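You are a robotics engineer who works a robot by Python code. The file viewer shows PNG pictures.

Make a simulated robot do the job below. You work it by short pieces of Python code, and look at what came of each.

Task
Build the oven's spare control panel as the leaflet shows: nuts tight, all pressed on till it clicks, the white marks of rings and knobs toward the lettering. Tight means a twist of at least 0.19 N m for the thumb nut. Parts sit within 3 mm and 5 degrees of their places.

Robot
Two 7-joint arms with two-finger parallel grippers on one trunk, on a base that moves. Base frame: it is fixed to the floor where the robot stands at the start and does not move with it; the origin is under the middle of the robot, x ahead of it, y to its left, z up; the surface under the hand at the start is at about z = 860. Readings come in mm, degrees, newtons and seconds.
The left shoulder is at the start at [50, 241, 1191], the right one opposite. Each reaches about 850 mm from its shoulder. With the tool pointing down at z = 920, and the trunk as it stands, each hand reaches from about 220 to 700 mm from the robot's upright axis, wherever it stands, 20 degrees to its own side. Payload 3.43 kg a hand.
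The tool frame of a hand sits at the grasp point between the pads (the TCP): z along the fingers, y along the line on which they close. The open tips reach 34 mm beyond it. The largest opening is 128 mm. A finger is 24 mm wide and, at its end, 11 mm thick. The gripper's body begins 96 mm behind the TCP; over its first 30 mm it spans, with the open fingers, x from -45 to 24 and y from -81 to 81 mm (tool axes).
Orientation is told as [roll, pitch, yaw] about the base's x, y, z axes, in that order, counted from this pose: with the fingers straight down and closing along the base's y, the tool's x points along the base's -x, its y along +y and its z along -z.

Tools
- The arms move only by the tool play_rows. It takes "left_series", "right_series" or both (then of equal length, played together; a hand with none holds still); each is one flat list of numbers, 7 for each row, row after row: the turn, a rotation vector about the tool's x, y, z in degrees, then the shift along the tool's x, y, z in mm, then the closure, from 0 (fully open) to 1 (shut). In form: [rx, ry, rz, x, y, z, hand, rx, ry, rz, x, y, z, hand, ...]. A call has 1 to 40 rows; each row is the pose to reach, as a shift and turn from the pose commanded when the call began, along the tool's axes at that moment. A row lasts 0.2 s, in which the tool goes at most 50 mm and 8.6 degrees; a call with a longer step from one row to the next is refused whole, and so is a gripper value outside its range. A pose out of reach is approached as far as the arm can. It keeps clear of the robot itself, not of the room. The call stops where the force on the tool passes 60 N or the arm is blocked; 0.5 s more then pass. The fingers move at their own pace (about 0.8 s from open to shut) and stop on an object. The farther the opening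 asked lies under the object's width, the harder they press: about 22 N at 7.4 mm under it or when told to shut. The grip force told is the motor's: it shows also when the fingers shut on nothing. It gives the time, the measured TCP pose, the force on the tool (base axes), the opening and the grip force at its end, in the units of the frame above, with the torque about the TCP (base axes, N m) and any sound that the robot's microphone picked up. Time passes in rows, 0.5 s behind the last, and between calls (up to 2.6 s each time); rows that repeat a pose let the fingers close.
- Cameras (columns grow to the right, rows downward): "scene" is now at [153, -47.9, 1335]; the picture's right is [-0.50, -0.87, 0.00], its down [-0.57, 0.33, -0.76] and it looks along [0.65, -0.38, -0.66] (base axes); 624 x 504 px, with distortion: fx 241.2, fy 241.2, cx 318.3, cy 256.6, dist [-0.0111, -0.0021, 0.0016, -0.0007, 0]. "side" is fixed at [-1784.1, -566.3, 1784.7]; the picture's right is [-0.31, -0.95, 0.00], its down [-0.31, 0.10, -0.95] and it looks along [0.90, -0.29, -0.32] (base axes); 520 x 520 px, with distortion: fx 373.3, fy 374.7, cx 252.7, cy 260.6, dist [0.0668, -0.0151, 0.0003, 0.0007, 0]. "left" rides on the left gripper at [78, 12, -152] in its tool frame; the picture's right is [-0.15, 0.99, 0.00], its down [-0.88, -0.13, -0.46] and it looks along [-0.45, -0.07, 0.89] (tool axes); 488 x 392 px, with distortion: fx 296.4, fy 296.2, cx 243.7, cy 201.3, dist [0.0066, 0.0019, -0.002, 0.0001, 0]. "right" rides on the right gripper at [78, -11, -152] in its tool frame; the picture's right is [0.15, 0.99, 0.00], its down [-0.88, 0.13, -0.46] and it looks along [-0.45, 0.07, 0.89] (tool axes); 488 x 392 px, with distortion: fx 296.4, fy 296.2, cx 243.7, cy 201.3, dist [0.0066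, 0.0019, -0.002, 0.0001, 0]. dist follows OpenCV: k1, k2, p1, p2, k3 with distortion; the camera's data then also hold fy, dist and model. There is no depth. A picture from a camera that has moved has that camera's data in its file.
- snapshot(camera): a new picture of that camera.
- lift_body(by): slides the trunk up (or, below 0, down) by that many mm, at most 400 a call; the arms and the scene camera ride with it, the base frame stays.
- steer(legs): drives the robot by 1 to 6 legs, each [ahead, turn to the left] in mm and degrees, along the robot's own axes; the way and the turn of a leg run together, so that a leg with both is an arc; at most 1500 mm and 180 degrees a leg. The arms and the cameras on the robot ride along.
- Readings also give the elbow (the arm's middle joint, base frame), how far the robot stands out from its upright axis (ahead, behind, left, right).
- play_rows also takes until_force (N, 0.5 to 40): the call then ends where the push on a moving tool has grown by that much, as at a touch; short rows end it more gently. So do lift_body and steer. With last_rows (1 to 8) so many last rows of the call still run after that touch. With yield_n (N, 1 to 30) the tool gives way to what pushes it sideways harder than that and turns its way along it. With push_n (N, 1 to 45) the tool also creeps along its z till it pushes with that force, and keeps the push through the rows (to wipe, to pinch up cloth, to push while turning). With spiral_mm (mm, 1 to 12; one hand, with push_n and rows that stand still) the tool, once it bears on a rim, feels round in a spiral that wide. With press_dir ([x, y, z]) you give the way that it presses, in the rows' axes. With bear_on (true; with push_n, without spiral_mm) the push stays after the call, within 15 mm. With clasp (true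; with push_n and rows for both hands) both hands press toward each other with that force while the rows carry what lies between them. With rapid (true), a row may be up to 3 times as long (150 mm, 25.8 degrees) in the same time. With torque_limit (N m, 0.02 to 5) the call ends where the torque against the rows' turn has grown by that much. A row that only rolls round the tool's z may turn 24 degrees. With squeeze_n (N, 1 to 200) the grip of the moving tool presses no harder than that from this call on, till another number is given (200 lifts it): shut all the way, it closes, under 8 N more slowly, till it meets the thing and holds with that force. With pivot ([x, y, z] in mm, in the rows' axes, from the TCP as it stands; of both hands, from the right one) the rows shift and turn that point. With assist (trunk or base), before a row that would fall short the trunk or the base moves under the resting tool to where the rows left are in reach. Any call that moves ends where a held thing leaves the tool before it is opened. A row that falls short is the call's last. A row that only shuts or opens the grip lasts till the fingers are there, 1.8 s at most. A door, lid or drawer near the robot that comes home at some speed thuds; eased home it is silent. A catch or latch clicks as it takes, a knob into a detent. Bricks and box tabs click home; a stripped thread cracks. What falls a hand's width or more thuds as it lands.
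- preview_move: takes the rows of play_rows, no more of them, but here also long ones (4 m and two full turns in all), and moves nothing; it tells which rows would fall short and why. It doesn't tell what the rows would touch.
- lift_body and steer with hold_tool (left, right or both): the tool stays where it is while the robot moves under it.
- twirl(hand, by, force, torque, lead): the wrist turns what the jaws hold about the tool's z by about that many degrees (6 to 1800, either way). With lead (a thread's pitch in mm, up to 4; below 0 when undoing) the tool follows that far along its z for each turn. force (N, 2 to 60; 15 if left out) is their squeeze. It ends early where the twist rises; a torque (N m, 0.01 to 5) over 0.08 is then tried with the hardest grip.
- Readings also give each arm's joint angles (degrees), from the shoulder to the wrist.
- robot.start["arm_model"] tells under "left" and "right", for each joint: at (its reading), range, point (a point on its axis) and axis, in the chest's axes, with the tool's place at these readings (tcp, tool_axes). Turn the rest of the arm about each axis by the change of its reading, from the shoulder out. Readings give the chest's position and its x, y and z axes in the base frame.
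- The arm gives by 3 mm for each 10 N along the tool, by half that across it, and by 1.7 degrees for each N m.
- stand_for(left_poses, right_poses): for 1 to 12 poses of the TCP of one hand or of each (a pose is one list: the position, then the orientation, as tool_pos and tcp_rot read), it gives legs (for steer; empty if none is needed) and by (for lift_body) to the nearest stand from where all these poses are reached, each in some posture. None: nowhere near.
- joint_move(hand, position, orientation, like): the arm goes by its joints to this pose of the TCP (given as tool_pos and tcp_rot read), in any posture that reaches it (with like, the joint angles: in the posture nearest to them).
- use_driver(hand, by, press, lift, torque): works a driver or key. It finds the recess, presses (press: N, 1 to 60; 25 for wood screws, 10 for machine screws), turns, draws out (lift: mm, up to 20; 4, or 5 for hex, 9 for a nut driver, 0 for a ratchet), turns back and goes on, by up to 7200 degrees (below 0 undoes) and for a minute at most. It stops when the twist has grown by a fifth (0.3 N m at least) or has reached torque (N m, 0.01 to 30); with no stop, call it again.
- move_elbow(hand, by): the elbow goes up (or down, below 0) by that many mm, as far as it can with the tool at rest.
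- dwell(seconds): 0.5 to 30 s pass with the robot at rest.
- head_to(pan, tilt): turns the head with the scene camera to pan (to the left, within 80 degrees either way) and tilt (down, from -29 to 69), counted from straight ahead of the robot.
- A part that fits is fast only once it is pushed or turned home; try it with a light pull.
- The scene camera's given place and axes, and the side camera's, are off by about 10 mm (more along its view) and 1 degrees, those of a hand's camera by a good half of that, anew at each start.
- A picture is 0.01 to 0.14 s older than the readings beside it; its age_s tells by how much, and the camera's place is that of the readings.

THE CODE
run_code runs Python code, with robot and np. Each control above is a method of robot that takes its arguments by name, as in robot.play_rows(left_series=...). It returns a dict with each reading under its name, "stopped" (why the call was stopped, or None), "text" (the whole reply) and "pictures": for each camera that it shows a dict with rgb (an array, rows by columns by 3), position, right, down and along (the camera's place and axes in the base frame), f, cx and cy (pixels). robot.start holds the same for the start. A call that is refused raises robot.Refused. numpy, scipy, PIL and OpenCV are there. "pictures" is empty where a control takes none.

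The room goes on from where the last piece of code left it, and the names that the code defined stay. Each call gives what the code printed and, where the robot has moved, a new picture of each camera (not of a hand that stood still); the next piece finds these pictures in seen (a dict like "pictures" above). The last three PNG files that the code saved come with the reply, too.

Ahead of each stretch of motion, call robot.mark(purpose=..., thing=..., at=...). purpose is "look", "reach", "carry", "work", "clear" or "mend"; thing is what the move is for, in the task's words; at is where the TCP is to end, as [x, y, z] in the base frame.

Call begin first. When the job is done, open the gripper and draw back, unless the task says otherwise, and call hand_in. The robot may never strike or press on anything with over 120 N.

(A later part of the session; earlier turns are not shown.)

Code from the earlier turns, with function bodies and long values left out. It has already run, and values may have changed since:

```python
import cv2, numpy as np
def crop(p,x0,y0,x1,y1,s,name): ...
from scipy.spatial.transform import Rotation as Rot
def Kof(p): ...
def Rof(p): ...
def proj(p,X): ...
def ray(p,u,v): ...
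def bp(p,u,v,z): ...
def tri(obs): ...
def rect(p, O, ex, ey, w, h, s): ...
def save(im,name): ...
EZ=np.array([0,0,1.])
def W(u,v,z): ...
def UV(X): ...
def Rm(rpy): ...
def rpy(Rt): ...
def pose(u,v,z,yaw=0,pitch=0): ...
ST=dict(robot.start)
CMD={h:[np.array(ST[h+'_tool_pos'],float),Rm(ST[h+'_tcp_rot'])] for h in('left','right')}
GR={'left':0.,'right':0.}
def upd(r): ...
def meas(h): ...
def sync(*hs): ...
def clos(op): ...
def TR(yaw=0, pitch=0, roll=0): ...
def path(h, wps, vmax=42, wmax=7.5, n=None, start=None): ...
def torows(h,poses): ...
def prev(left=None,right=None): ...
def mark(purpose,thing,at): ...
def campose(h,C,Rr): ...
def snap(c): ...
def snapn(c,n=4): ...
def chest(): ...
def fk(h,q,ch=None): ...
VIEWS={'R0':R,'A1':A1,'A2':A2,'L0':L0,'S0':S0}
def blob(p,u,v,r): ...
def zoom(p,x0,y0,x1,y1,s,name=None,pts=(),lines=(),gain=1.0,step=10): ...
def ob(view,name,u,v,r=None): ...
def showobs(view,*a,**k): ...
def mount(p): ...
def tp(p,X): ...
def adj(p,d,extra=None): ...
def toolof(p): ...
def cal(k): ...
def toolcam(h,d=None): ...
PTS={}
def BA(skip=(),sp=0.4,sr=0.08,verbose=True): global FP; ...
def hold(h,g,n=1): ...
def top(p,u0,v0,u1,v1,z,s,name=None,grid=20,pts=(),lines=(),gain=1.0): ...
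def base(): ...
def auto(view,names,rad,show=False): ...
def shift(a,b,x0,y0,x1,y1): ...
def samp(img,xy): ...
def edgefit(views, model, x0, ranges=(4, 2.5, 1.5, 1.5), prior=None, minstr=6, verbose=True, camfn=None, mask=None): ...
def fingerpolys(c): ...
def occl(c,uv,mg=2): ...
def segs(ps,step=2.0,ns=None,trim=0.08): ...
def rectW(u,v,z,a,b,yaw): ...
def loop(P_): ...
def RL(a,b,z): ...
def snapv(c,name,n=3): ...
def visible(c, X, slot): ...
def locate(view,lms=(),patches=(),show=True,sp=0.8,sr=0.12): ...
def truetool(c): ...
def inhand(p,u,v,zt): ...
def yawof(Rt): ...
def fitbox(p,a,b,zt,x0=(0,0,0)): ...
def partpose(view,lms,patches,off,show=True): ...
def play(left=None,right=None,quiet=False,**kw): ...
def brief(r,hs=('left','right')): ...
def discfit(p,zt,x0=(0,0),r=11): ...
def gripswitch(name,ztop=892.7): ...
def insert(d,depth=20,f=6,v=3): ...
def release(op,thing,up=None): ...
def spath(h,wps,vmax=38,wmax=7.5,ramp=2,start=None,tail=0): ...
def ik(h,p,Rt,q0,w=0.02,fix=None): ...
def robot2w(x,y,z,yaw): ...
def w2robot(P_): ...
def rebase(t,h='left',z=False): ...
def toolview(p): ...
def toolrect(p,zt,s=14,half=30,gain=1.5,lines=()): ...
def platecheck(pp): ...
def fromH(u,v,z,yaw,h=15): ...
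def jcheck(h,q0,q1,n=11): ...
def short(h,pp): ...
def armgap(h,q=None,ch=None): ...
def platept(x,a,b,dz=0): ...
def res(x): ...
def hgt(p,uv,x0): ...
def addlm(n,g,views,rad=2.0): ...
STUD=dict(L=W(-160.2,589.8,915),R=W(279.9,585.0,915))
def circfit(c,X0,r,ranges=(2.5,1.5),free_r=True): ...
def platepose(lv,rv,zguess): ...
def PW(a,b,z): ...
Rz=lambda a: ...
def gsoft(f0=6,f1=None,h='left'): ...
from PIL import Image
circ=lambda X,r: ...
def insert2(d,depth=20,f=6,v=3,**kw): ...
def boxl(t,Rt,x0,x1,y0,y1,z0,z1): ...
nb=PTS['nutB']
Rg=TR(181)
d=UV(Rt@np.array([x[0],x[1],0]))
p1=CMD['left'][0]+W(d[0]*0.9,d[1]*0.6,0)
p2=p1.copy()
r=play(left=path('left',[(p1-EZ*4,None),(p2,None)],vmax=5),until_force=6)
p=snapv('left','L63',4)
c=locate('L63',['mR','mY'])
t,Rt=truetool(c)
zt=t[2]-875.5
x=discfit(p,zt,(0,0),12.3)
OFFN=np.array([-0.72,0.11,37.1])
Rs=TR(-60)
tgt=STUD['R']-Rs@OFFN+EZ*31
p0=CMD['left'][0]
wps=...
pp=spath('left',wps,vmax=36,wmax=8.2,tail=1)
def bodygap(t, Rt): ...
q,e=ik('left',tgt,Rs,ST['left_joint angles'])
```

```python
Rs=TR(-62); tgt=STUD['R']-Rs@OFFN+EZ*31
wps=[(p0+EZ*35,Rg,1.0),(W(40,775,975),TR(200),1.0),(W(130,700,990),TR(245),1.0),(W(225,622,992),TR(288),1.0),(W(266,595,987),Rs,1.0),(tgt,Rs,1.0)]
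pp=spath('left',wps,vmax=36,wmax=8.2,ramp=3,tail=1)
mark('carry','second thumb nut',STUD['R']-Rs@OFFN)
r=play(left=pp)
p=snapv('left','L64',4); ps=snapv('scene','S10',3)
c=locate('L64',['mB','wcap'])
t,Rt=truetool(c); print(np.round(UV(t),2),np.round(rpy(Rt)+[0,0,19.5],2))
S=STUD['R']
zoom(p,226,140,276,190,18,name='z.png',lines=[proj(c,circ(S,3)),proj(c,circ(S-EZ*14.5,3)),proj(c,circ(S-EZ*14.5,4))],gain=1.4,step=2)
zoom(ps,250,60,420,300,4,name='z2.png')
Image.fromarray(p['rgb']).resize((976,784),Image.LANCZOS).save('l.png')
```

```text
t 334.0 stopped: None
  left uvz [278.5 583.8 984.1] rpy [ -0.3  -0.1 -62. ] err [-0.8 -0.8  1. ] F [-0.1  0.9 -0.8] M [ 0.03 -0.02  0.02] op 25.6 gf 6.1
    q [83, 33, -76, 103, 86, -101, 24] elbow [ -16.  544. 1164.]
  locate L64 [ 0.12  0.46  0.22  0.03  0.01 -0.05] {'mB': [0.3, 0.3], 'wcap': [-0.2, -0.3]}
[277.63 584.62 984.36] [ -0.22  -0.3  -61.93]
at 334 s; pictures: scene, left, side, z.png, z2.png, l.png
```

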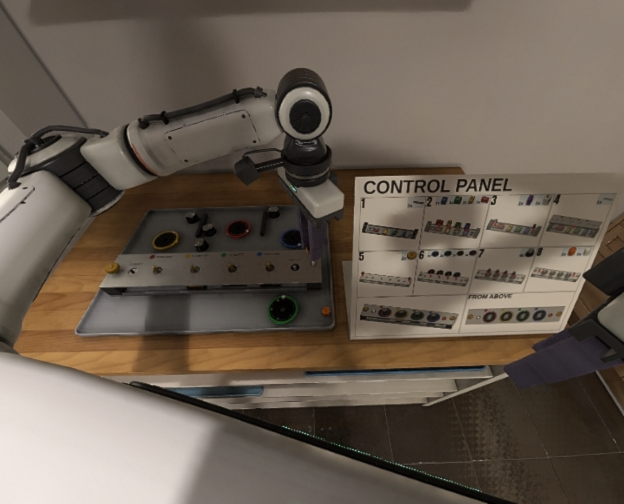

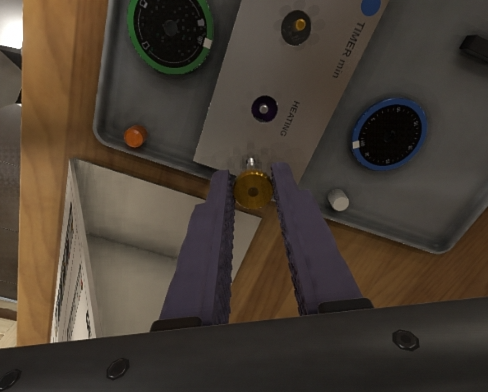

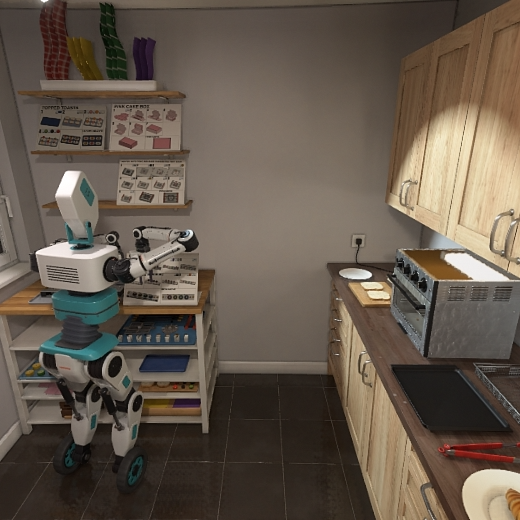

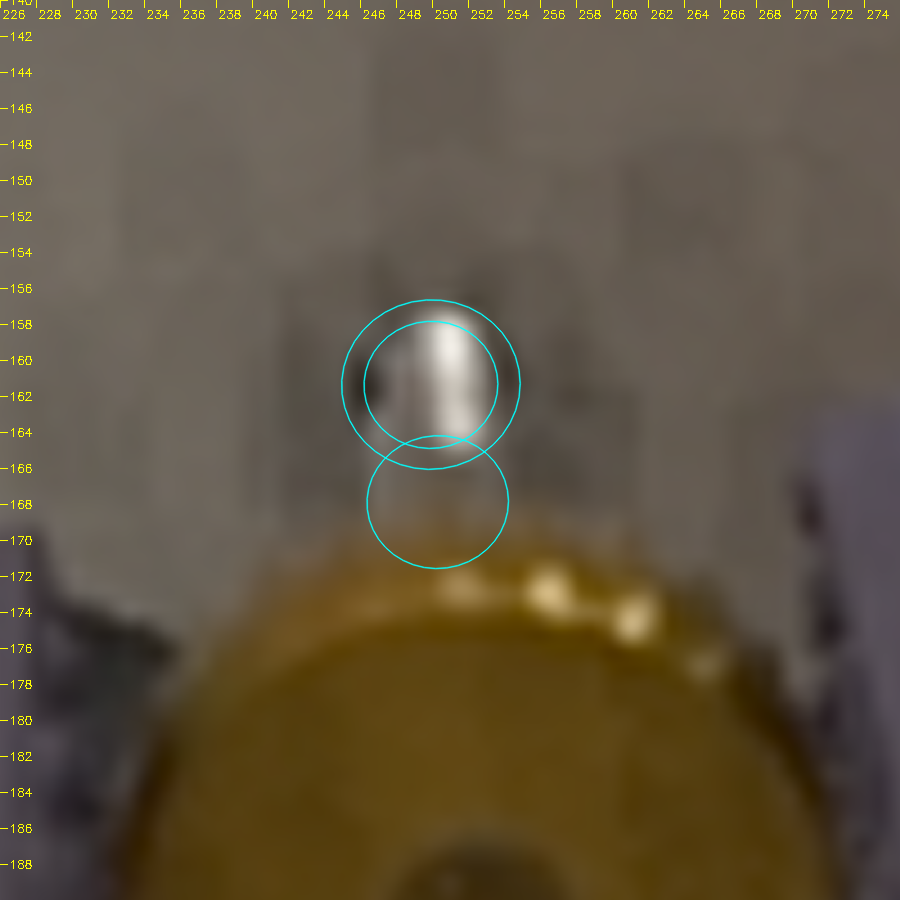

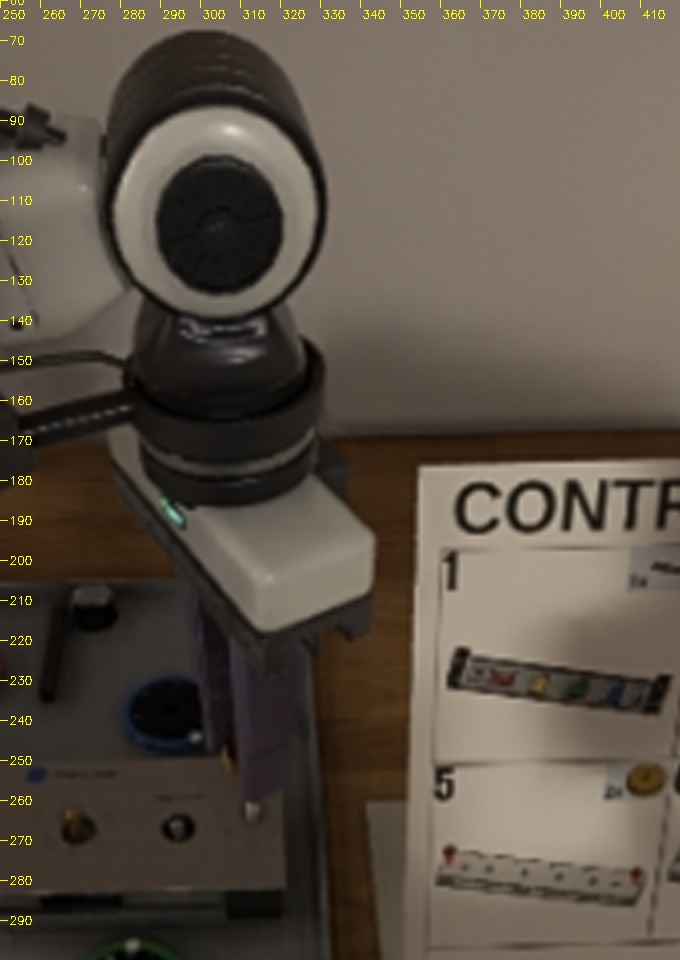

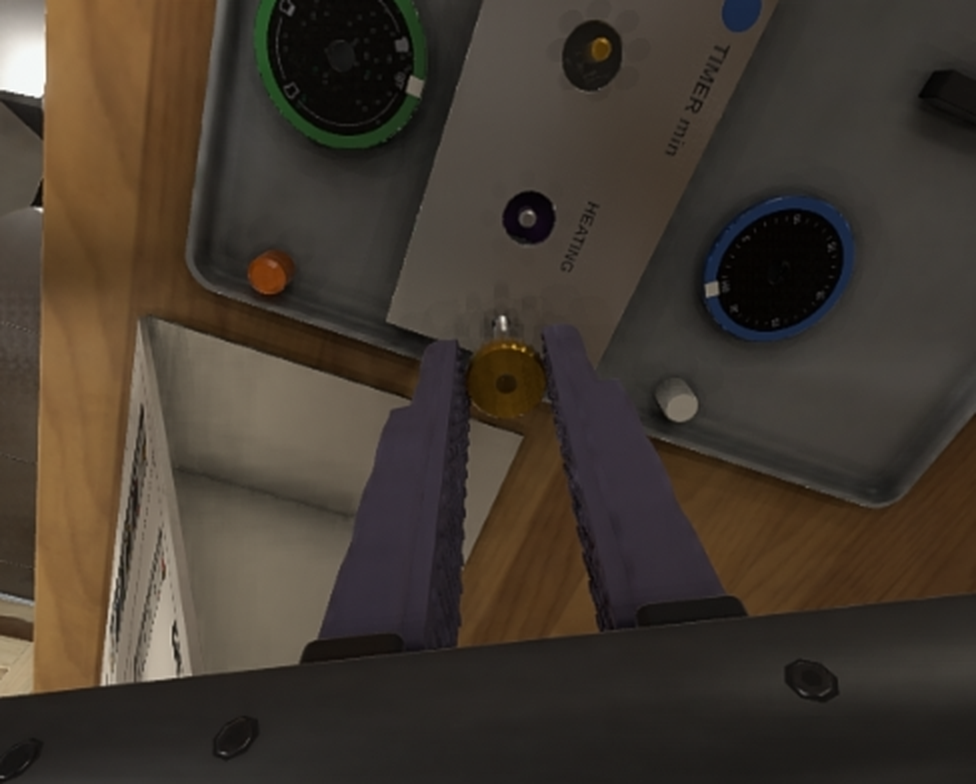

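```python
c=locate('L64',['mB','wcap','mG2'])
t,Rt=truetool(c); print(np.round(UV(t),2), np.round(UV(c['position']),1))
print('nut',discfit(p,24.5,(-0.7,0.1),12.2))
addlm('lpin',W(237.4,579.9,908),['L64'],2.2); addlm('shB',W(181.65,581.0,918),['L64'],2.6)
print(np.round(UV(bp(c,250.4,161.2,900.5)),2))
STUD['R']=bp(c,250.4,161.2,900.5)*0.6+STUD['R']*0.4; STUD['R'][2]=915
X=t+Rt@OFFN; d=UV(STUD['R']-X); print(np.round(UV(STUD['R']),2),np.round(UV(X),2),np.round(d,2))
p1=CMD['left'][0]+W(d[0]*0.5,d[1]*0.5,0); p1[2]=915+37.1+3.3
r=play(left=spath('left',[(p1,Rs,1.0)],vmax=12,tail=1))
snapv('left','L65',4)
c,t,Rt,X=partpose('L65',['mB','wcap','mG2','lpin','shB'],[],OFFN)
print(np.round(UV(STUD['R']-X),2))
```

```text
locate L64 [ 0.2   0.54  0.73  0.04 -0.02  0.  ] {'mB': [0.3, 0.2], 'wcap': [-0.3, -0.3], 'mG2': [-0.0, 0.2]}
[277.9  584.88 983.97] [ 204.7  552.7 1127.1]
  edgefit n 42 of 48 med 0.26 inl 0.79
nut [-0.90742719  0.10527304 12.1473025 ]
lpin [[237.02, 579.41]]
shB [[182.3, 580.91]]
[279.78 585.52 900.5 ]
[279.83 585.31 915.  ] [278.73 585.28 946.87] [ 1.100e+00  3.000e-02 -3.187e+01]
t 335.7 stopped: None
  left uvz [278.9 586.8 956.3] rpy [ -0.3  -0.1 -62. ] err [-0.9  2.2  0.9] F [-0.2 -0.3 -0.3] M [ 0.03 -0.01  0.03] op 25.6 gf 6.0
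    q [80, 33, -77, 103, 83, -98, 24] elbow [ -14.  544. 1149.]
  locate L65 [ 0.06  0.07  1.38 -0.01  0.04 -0.01] {'mB': [0.3, 0.0], 'wcap': [-0.6, -0.3], 'mG2': [0.0, 0.2], 'lpin': [0.1, -0.0], 'shB': [0.0, -0.0]}
  tool [279.31 585.85 956.5 ] [ -0.26  -0.33 -61.97] cmd [279.87 584.58 955.4 ] part [280.16 586.24 919.41]
[-0.33 -0.93 -4.41]
at 336 s; pictures: scene, left, side
```

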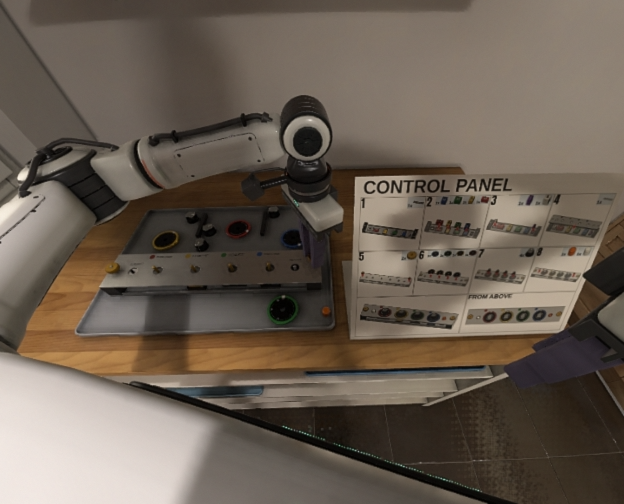

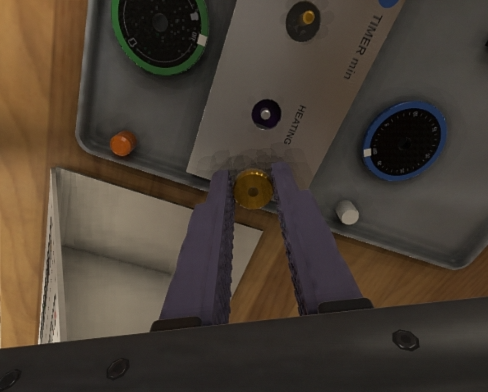

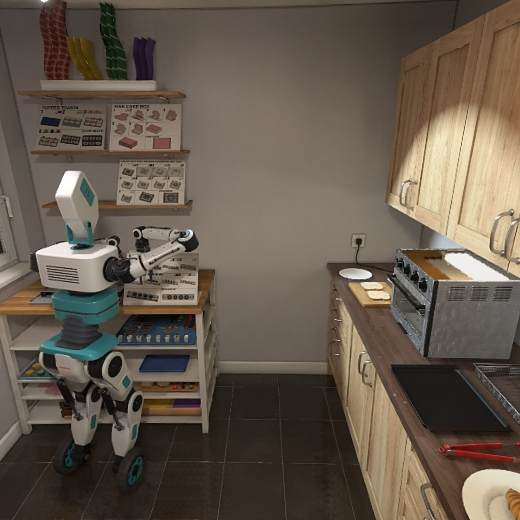

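```python
r=insert2((-0.4,-0.85),depth=18,f=5,v=1.6,squeeze_n=15)
snapv('left','L66',4)
c,t,Rt,X=partpose('L66',['mB','wcap','mG2','lpin','shB'],[],OFFN)
print(np.round(UV(STUD['R']-X),2)); print(discfit(VIEWS['L66'],24.5,(-0.67,0.08),12.3))
zoom(VIEWS['L66'],210,150,300,230,8,name='z.png',gain=1.4)
```

```text
t 338.7 stopped: stopped in row 13 (left hand): the force on the tool changed by as much as was asked; the 
  left uvz [279.3 585.2 943. ] rpy [  0.    0.2 -62. ] err [-0.2  1.5  0. ] F [-2.5 -0.1  0.8] M [ 0.    0.02 -0.02] op 25.4 gf 12.6
    q [79, 33, -78, 103, 82, -98, 24] elbow [ -15.  544. 1143.]
  locate L66 [ 0.53  0.44  0.59 -0.01  0.02  0.01] {'mB': [0.2, 0.2], 'wcap': [-0.3, -0.5], 'mG2': [-0.2, 0.2], 'lpin': [0.1, 0.0], 'shB': [0.2, 0.0]}
  tool [279.07 584.67 942.85] [  0.     0.23 -61.87] cmd [279.47 583.73 943.  ] part [279.52 585.04 905.75]
[0.31 0.27 9.25]
  edgefit n 44 of 48 med 0.14 inl 0.93
[-0.76162809 -0.01738089 12.17596523]
at 339 s; pictures: scene, left, side, z.png
```

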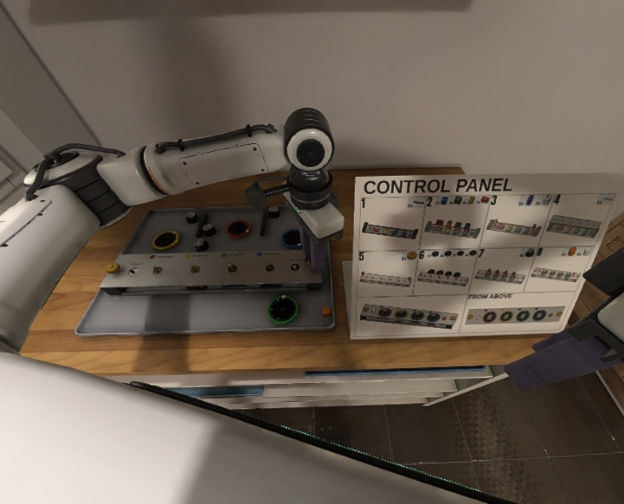

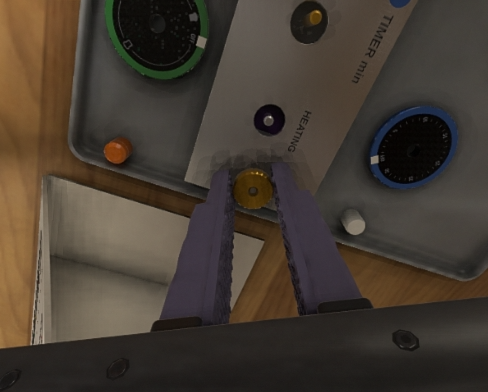

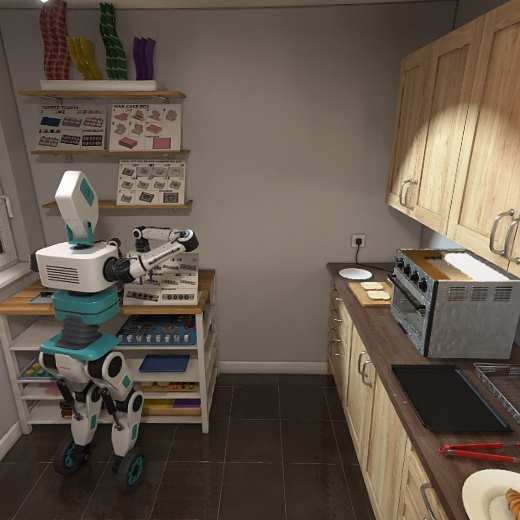

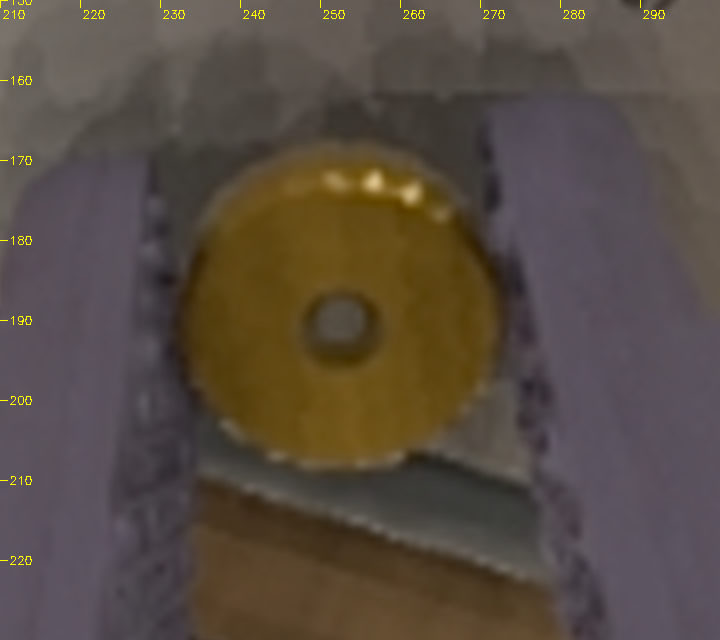

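```python
mark('work','second thumb nut',STUD['R']+EZ*24)
pc=CMD['left'][0]+Rs@np.array([-0.76,0,0])+W(0.25,0.2,0)   # commanded point on the stud's axis
rows=[]
for a in np.linspace(0,1,15)[1:]:
    Ra=TR(-62-110*a); rows.append((pc-Ra@np.array([-0.76,0,0])-EZ*(0.8*min(1,a*5)+0.3*a),Ra,1.0))
r=play(left=rows,squeeze_n=12,torque_limit=0.12)
ps=snapv('scene','S11',2); zoom(ps,250,90,420,300,4,name='z2.png')
snapv('left','L67',3); zoom(VIEWS['L67'],210,150,300,230,8,name='z.png',gain=1.4)
```

```text
t 342.0 stopped: None
  left uvz [280.6 585.9 943.2] rpy [1.000e-01 1.000e-01 1.876e+02] err [0.3 0.8 1.3] F [-0.3  2.9  2.3] M [0.07 0.   0.02] op 25.4 gf 12.7
    q [81, 33, -81, 103, 83, -95, -87] elbow [ -18.  542. 1153.]
at 342 s; pictures: scene, left, side, z2.png, z.png
```

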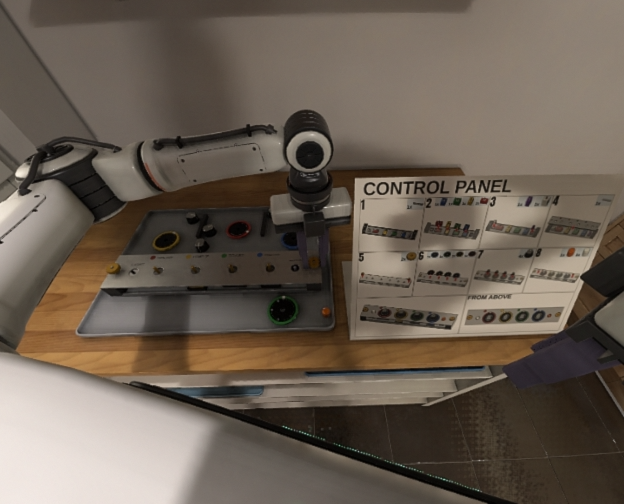

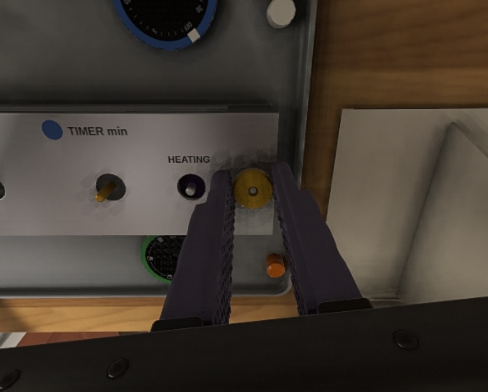

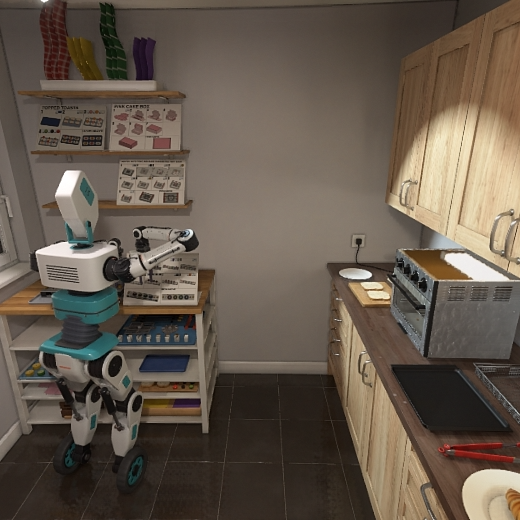

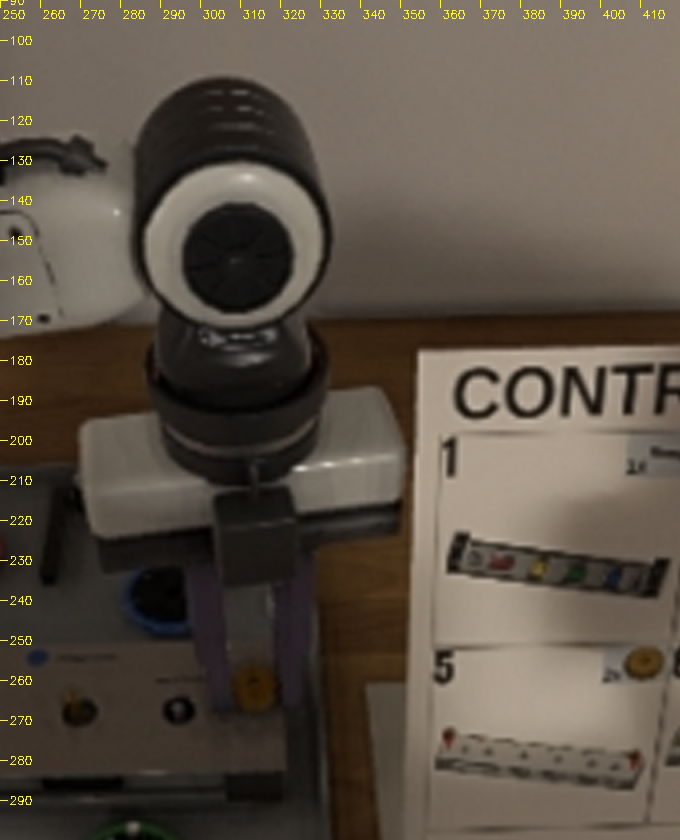

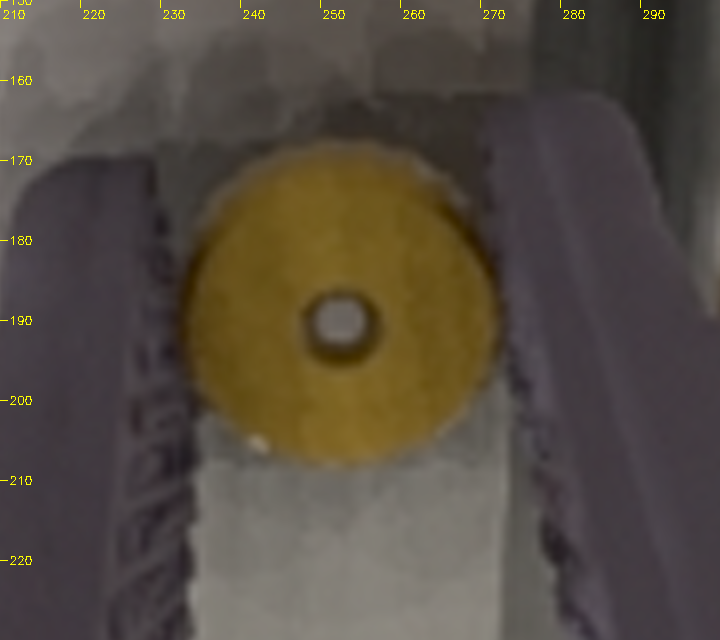

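```python
pc=CMD['left'][0]+CMD['left'][1]@np.array([-0.76,0,0])+W(0,0.35,0)
YA,YB=-55,-175; STEP=[8,30,53,76,99,120]
def stroke(y_from,sq=12,lim=0.11,dz=0.33,op=32):
    global pc
    p_=CMD['left'][0].copy(); R_=CMD['left'][1]; pc=pc-EZ*dz
    rows=[(p_,R_,clos(op))]
    span=YA-y_from; n=int(np.ceil((span-8)/23.))
    rows+=[(pc,TR(y),clos(op)) for y in [y_from+8]+list(np.linspace(y_from+8,YA,n+1)[1:])]
    rows+=[(pc,TR(YA),1.0)]
    rows+=[(pc,TR(YA-s),1.0) for s in (14,37,60,83,105,120)]
    return rows
rows=stroke(-172,dz=0.0)
r=play(left=rows,squeeze_n=12,torque_limit=0.11)
for k in range(2):
    if r['stopped']: break
    r=play(left=stroke(YB),squeeze_n=12,torque_limit=0.11)
snapv('left','L68',3); zoom(VIEWS['L68'],210,150,300,230,8,name='z.png',gain=1.4)
```

```text
t 346.4 stopped: None
  left uvz [280.1 586.1 942.6] rpy [1.000e-01 3.000e-01 1.848e+02] err [-0.3  1.5  0.7] F [-0.2  3.1  0.3] M [ 0.04 -0.01  0.  ] op 23.7 gf 11.0
    q [81, 33, -81, 103, 83, -95, -89] elbow [ -17.  542. 1155.]
t 350.6 stopped: None
  left uvz [281.2 586.2 942.7] rpy [-1.000e-01  0.000e+00  1.849e+02] err [0.8 1.5 1.1] F [0.3 1.  2.7] M [ 0.   -0.03  0.04] op 25.1 gf 10.3
    q [82, 33, -82, 103, 84, -95, -89] elbow [ -16.  542. 1154.]
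t 355.5 stopped: None
  left uvz [280.  584.3 941.7] rpy [-1.000e-01  1.000e-01  1.847e+02] err [-0.4 -0.4  0.5] F [ 0.2 -3.   0.3] M [-0.07  0.04  0.04] op 25.0 gf 10.4
    q [81, 33, -81, 103, 83, -95, -89] elbow [ -14.  541. 1154.]
at 355 s; pictures: scene, left, side, z.png
```

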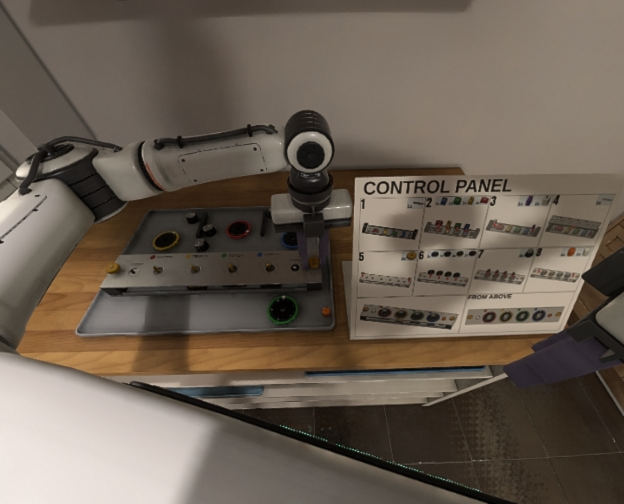

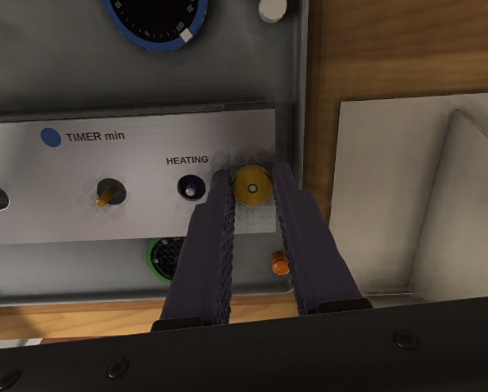

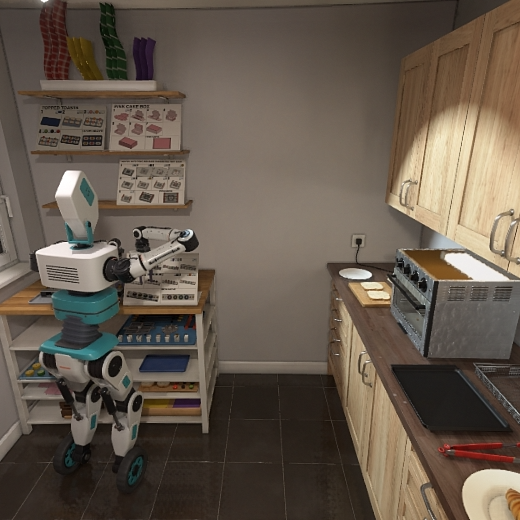

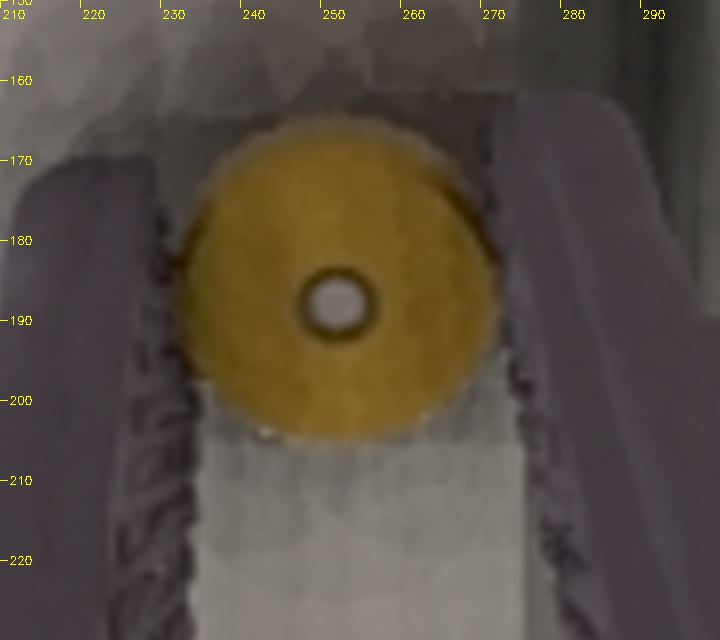

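```python
c=locate('L68',['mB','wcap'])
t,Rt=truetool(c); print('tool',np.round(UV(t),2),'cmd',np.round(UV(pc),2))
b=blob(VIEWS['L68'],252.2,187.9,3); print('stud',np.round(UV(bp(c,*b,915)),2),'in tool',np.round(inhand(VIEWS['L68'],*b,t[2]-915),2))
n=0
while not r['stopped'] and n<5:
    r=play(left=stroke(YB),squeeze_n=12,torque_limit=0.11,quiet=True); n+=1
    print(n,np.round(UV(ST['left_wrist_force']),1),np.round(UV(ST['left_moment']),2))
snapv('left','L69',3); zoom(VIEWS['L69'],210,150,300,230,8,name='z.png',gain=1.4)
c=locate('L69',['mB','wcap']); t,Rt=truetool(c); print('tool',np.round(UV(t),2),'cmd',np.round(UV(pc),2))
b=blob(VIEWS['L69'],252.2,189,3); print('stud',np.round(UV(bp(c,*b,915)),2),'in tool',np.round(inhand(VIEWS['L69'],*b,t[2]-915),2))
```

```text
locate L68 [ 0.85  0.43  0.38  0.05 -0.06 -0.02] {'mB': [0.1, 0.1]}
tool [279.49 583.32 941.84] cmd [280.39 584.64 941.24]
stud [279.53 584.13 915.  ] in tool [ 0.82  0.13 26.84]
1 [0.7 3.2 1.3] [-0.01  0.01  0.03]
2 [-0.3  2.   1. ] [ 0.08 -0.02 -0.02]
3 [0.3 0.2 0.7] [-0.02  0.02 -0.04]
4 [-1.   3.  -0.5] [ 0.11 -0.    0.05]
5 [ 0.   2.  -0.6] [ 0.04 -0.01  0.02]
  locate L69 [-0.07  0.62  0.31  0.06  0.    0.01] {'mB': [-0.0, 0.1]}
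tool [279.28 584.09 940.63] cmd [280.39 584.64 939.59]
stud [279.34 583.78 915.  ] in tool [-0.31  0.04 25.63]
at 379 s; pictures: scene, side, z.png
```

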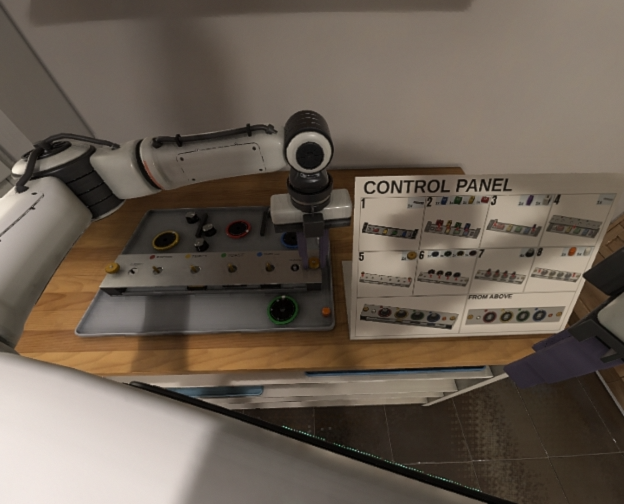

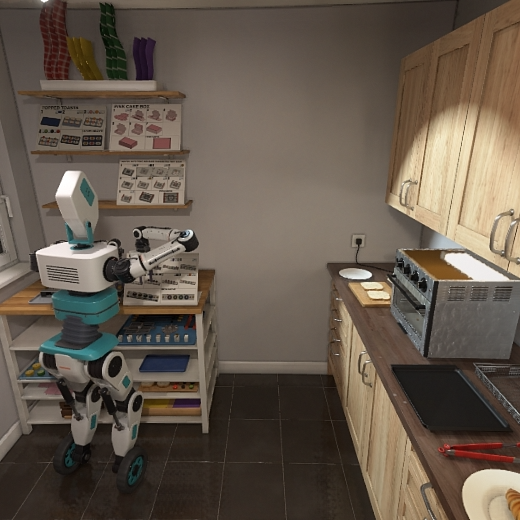

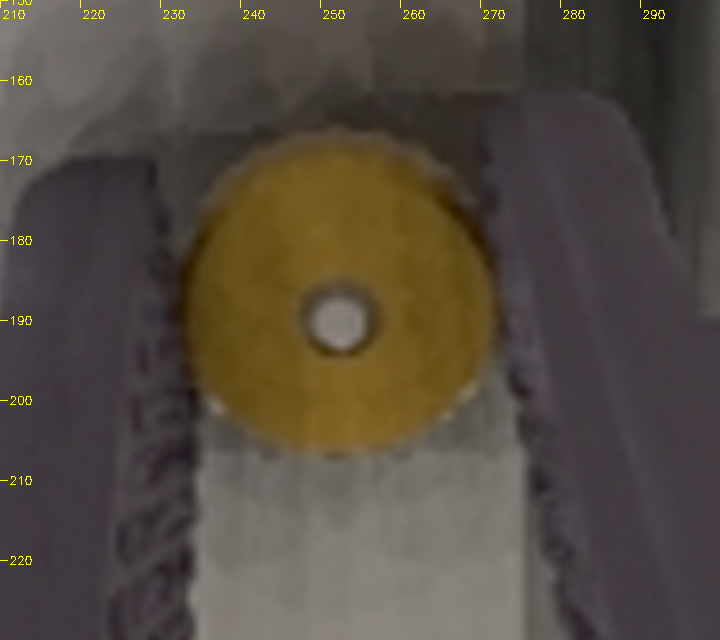

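```python
n=0
while not r['stopped'] and n<6:
    r=play(left=stroke(YB,dz=0.25),squeeze_n=12,torque_limit=0.10,quiet=True); n+=1
    print(n,np.round(UV(ST['left_wrist_force']),1),np.round(UV(ST['left_moment']),2))
print(r['stopped']); print(np.round(rpy(CMD['left'][1])+[0,0,19.5],1),np.round(UV(CMD['left'][0]),2),np.round(UV(pc),2),GR)
snapv('left','L70',3); zoom(VIEWS['L70'],210,150,300,230,8,name='z.png',gain=1.4)
```

```text
1 [-0.1 -0.   0.1] [ 0.02 -0.   -0.02]
2 [-0.3 -0.3 -0.3] [ 0.03 -0.02  0.  ]
3 [ 0.9  0.1 -0.2] [-0.01 -0.03  0.04]
t 396.9 stopped: stopped in row 12 (left hand): the torque grew by the amount asked; the commanded pose is 
  left uvz [281.2 584.5 940.4] rpy [  -0.3   -0.5 -103.8] err [0. 0. 0.] F [-0.1  0.7 -0.5] M [-0.04 -0.   -0.1 ] op 24.0 gf 6.9
    q [79, 33, -79, 103, 82, -96, -18] elbow [ -15.  544. 1145.]
4 [-0.1  0.7 -0.5] [-0.04 -0.   -0.1 ]
stopped in row 12 (left hand): the torque grew by the amount asked; the commanded pose is now the measured one
[  -0.3   -0.5 -103.8] [281.22 584.5  940.4 ] [280.39 584.64 938.59] {'left': 1.0, 'right': 0.6875}
at 397 s; pictures: scene, left, side, z.png
```

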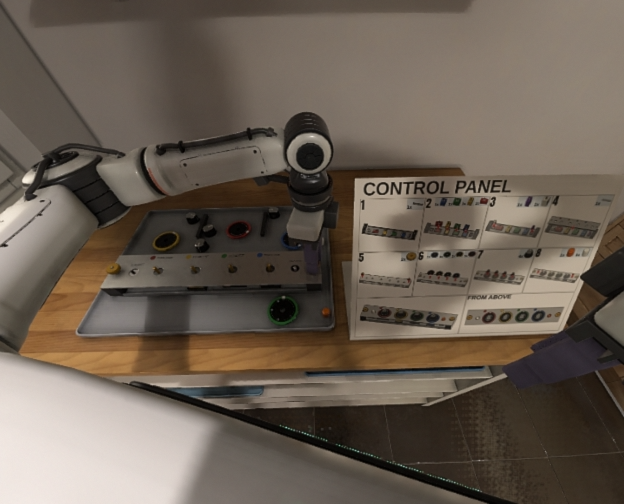

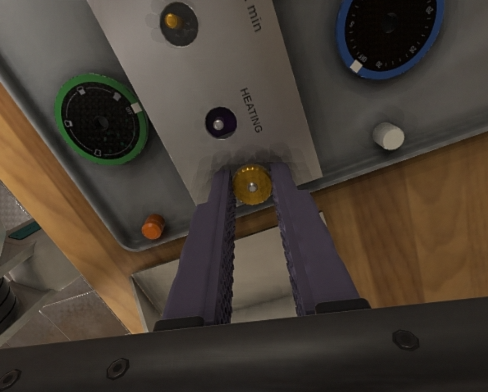

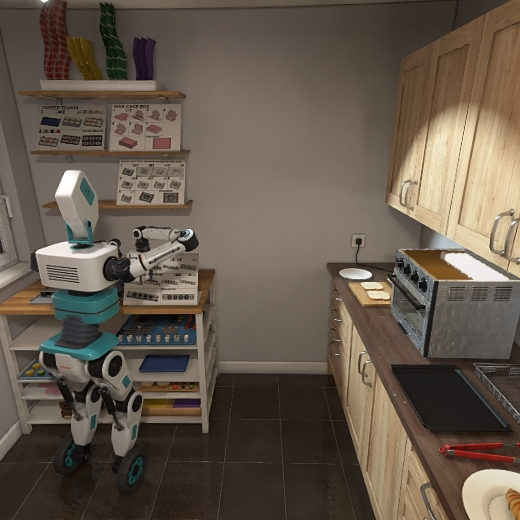

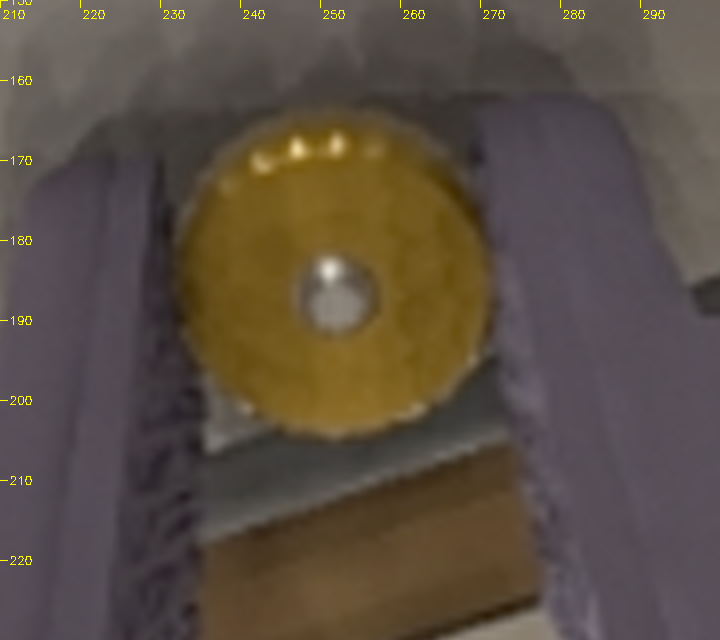

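```python
y0=-103.8; pz=CMD['left'][0].copy(); pz=W(280.8,584.6,939.8)
r=play(left=[(pz,TR(y0-1.0),1.0)]*4,squeeze_n=200)
M0=ST['left_moment'][2]; print('M0',M0)
r=play(left=[(pz,TR(y0-1.0-1.5*k),1.0) for k in range(1,39)],torque_limit=float(np.clip(0.25-M0,0.15,0.33)))
print(r['stopped'])
```

```text
t 397.9 stopped: None
  left uvz [281.2 584.2 940.4] rpy [ 1.000e-01 -1.000e-01 -1.047e+02] err [ 0.4 -0.4  0.6] F [ 1.4  0.4 -0.1] M [-0.09 -0.07  0.11] op 23.4 gf 21.1
    q [79, 33, -80, 103, 82, -96, -19] elbow [ -17.  542. 1146.]
  > left_mean force: [-0.52, -2.37, 0.09]
M0 0.11
t 398.9 stopped: stopped in row 3 (left hand): the torque grew by the amount asked; the commanded pose is n
  left uvz [281.2 584.3 940.4] rpy [   0.     0.2 -106.6] err [0. 0. 0.] F [ 0.4 -0.1  0.6] M [-0.02 -0.06 -0.13] op 23.4 gf 21.1
    q [79, 33, -80, 103, 82, -96, -21] elbow [ -10.  544. 1146.]
stopped in row 3 (left hand): the torque grew by the amount asked; the commanded pose is now the measured one
at 399 s; pictures: scene, side
```

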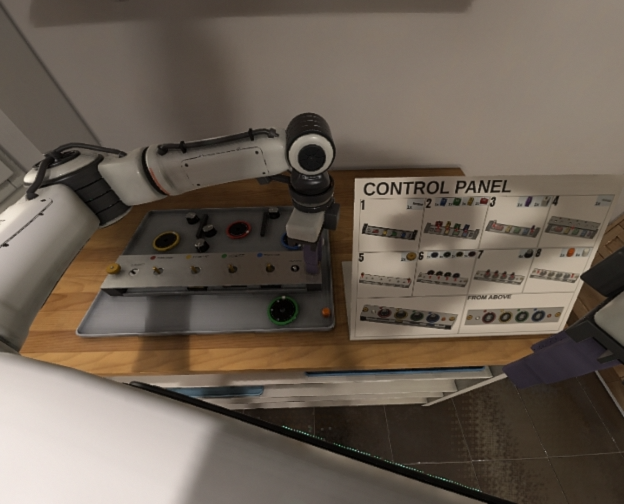

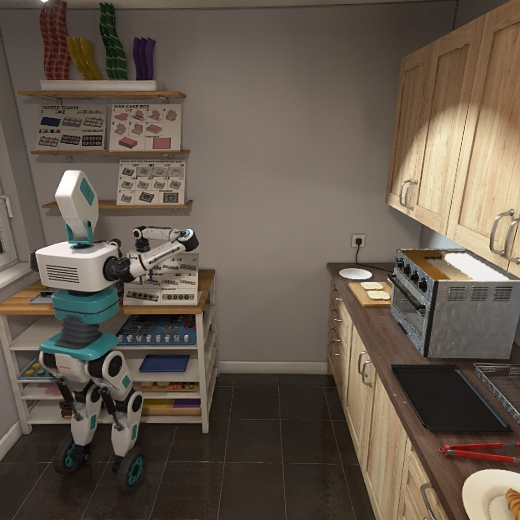

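```python
pz=CMD['left'][0].copy(); Rk=CMD['left'][1].copy()
rz=lambda a:Rot.from_euler('z',a,degrees=True).as_matrix()
r=play(left=[(pz,rz(-a)@Rk,1.0) for a in (0.6,1.2,1.8,1.8,1.8)])
print([robot.snapshot(camera='left').get('left_moment') for k in range(5)])
```

```text
t 400.5 stopped: None
  left uvz [281.2 584.4 940.4] rpy [  -0.2    0.3 -107.7] err [-0.   0.1  0. ] F [-0.5 -2.7  1.9] M [ 0.06 -0.02  0.14] op 23.4 gf 20.7
    q [79, 33, -80, 103, 82, -96, -22] elbow [ -10.  544. 1146.]
  > left_mean force: [-1.15, 0.4, 0.34]
[None, None, None, None, None]
at 401 s; pictures: scene, side
```

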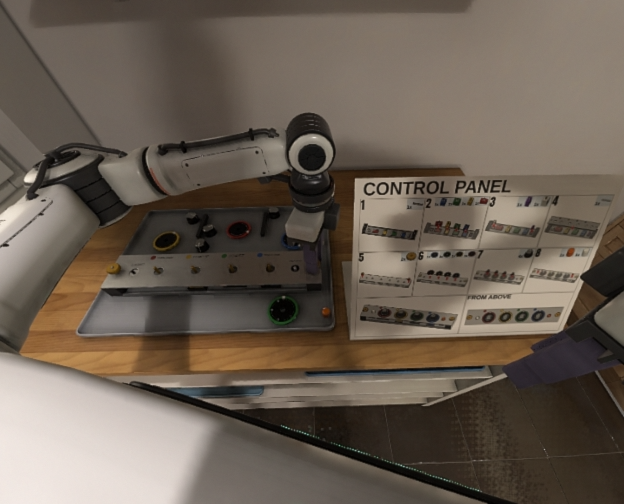

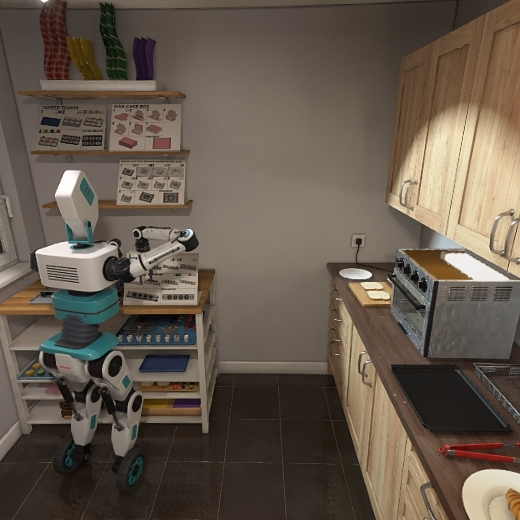

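```python
for k in range(6):
    Rk=CMD['left'][1].copy()
    r=play(left=[(pz,rz(-a)@Rk,1.0) for a in (0.7,1.4)],quiet=True)
    M=ST['left_moment'][2]; print(k,M,np.round(rpy(meas('left')[1])[2]+19.5,1),np.round(rpy(CMD['left'][1])[2]+19.5,1),np.round(UV(ST['left_wrist_force']),1))
    if M>=0.24: break
```

```text
0 0.31 -108.5 -109.8 [-0.2 -1.3  2.3]
at 401 s; pictures: scene, side
```

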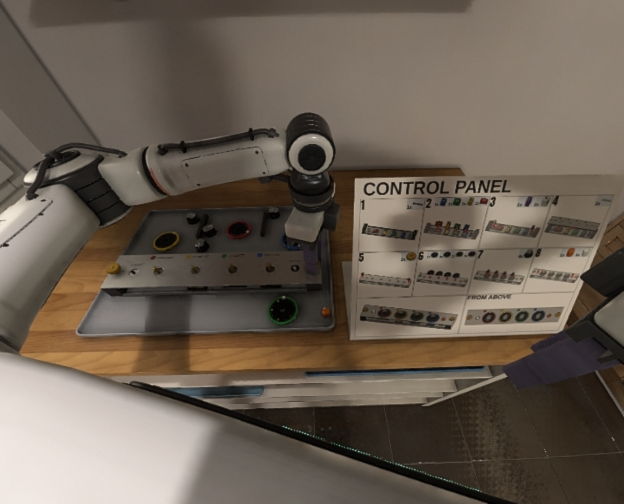

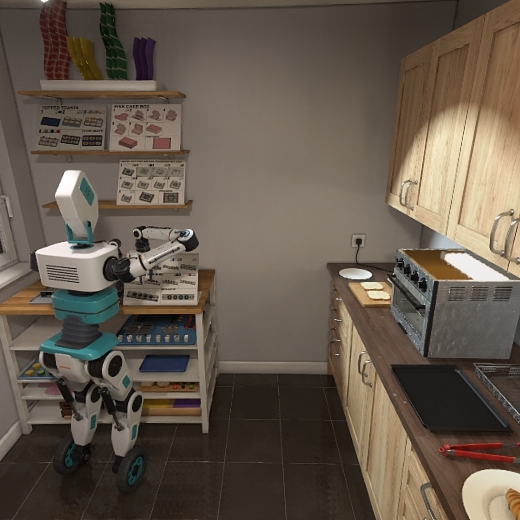

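```python
print([l for l in r['text'].split('\n') if l.split(':')[0] not in robot.start])
c=cal('L61')
RING={}
for n,g,m in (('blue',(227.3,697.5),'mB'),('red',(78.5,738.3),'mR'),('yellow',(-105,707),'mY')):
    x=circfit(c,W(g[0],g[1],871),26.3); q=UV(PTS[m]); a=np.degrees(np.arctan2(q[1]-x[1],q[0]-x[0])); RING[n]=(x[0],x[1],a); print(n,np.round(x,2),round(a,1))
RY=-0.8
yaw_b=RING['blue'][2]-90
Rg=TR(yaw_b); tgt=W(RING['blue'][0],RING['blue'][1],914)
p0=CMD['left'][0].copy(); Rc=CMD['left'][1]
pp=[(p0,Rc,clos(33))]+spath('left',[(p0+EZ*28,Rc,clos(33)),(W(268,615,978),TR(-118),clos(45)),(W(236,682,960),TR(yaw_b+5),clos(76)),(tgt+EZ*15,Rg,clos(76)),(tgt,Rg,clos(76))],vmax=30,tail=1,start=(p0,Rc,clos(33)))
print([min(bodygap(a,b)) for a,b,g in pp]); print([round(128*(1-g)) for a,b,g in pp]); print(short('left',pp))
```

```text
["left joints allow a turn about the tool's z of: [150.0, -200.0]"]
blue [227.65 696.57  26.97] -56.8
red [ 78.03 737.88  26.92] -22.8
yellow [-105.11  706.38   26.79] 63.8
Traceback (most recent call last):
  File "code119", line 10, in <module>
    pp=[(p0,Rc,clos(33))]+spath('left',[(p0+EZ*28,Rc,clos(33)),(W(268,615,978),TR(-118),clos(45)),(W(236,682,960),TR(yaw_b+5),clos(76)),(tgt+EZ*15,Rg,clos(76)),(tgt,Rg,clos(76))],vmax=30,tail=1,start=(p0,Rc,clos(33)))
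                          ~~~~~^^^^^^^^^^^^^^^^^^^^^^^^^^^^^^^^^^^^^^^^^^^^^^^^^^^^^^^^^^^^^^^^^^^^^^^^^^^^^^^^^^^^^^^^^^^^^^^^^^^^^^^^^^^^^^^^^^^^^^^^^^^^^^^^^^^^^^^^^^^^^^^^^^^^^^^^^^^^^^^^^^^^^^^^^^^^^^^^^^^^^^^^^^
  File "code58", line 3, in spath
    fine=path(h,wps,vmax=vmax/12,wmax=wmax/12,start=start); p0,R0_=start or CMD[h]
  File "code5", line 21, in path
    p0,Rs=start or CMD[h]; ps=[p0]; Rs=[Rs]; gs=[GR[h]]
    ^^^^^
ValueError: too many values to unpack (expected 2)
at 401 s; pictures: none, as the robot has not moved
```

```python
def away(op,wps,**kw):
    # open in place, then go on along the waypoints
    p0=CMD['left'][0].copy(); Rc=CMD['left'][1].copy(); g=GR['left']; GR['left']=clos(op)
    pp=[(p0,Rc,clos(op))]+spath('left',wps,**kw); GR['left']=g; return pp
pp=away(33,[(p0+EZ*28,Rc,clos(33)),(W(268,615,978),TR(-118),clos(45)),(W(236,682,960),TR(yaw_b+5),clos(76)),(tgt+EZ*15,Rg,clos(76)),(tgt,Rg,clos(76))],vmax=30,tail=1)
gp=[min(bodygap(a,b)) for a,b,g in pp]; print(gp); print([round(128*(1-g)) for a,b,g in pp]); s_=short('left',pp); print(s_)
if min(gp)>=15 and 'every row' in s_[1]:
    mark('clear','second thumb nut',pp[3][0]); r=play(left=pp[:1],quiet=True)
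    mark('reach','blue ring',tgt-EZ*15); r=play(left=pp[1:])
    p=snapv('left','L71',4); c=locate('L71',['mB','wcap','mR'])
    t,Rt=truetool(c); print(np.round(UV(t),2),np.round(rpy(Rt)+[0,0,19.5],2))
    Image.fromarray(p['rgb']).resize((976,784),Image.LANCZOS).save('l.png')
```

```text
[19, 19, 19, 30, 48, 67, 85, 101, 116, 120, 120, 120]
[33, 33, 33, 41, 49, 57, 66, 74, 76, 76, 76, 76]
(12, 'every row is in reach')
t 404.8 stopped: None
  left uvz [225.1 697.1 914. ] rpy [-1.000e-01  2.000e-01 -1.463e+02] err [-2.5  0.6  0. ] F [ 1.2 -0.2  0.8] M [-0.03 -0.01 -0.02] op 76.5 gf 0.1
    q [79, 36, -81, 82, 81, -91, -84] elbow [ -32.  538. 1146.]
  locate L71 [ 0.25  0.19  0.59  0.04 -0.01 -0.07] {'mB': [-0.2, 0.1], 'mR': [0.2, -0.1]}
[225.25 696.75 912.74] [-1.000e-01  3.000e-02 -1.463e+02]
at 405 s; pictures: scene, left, side, l.png
```

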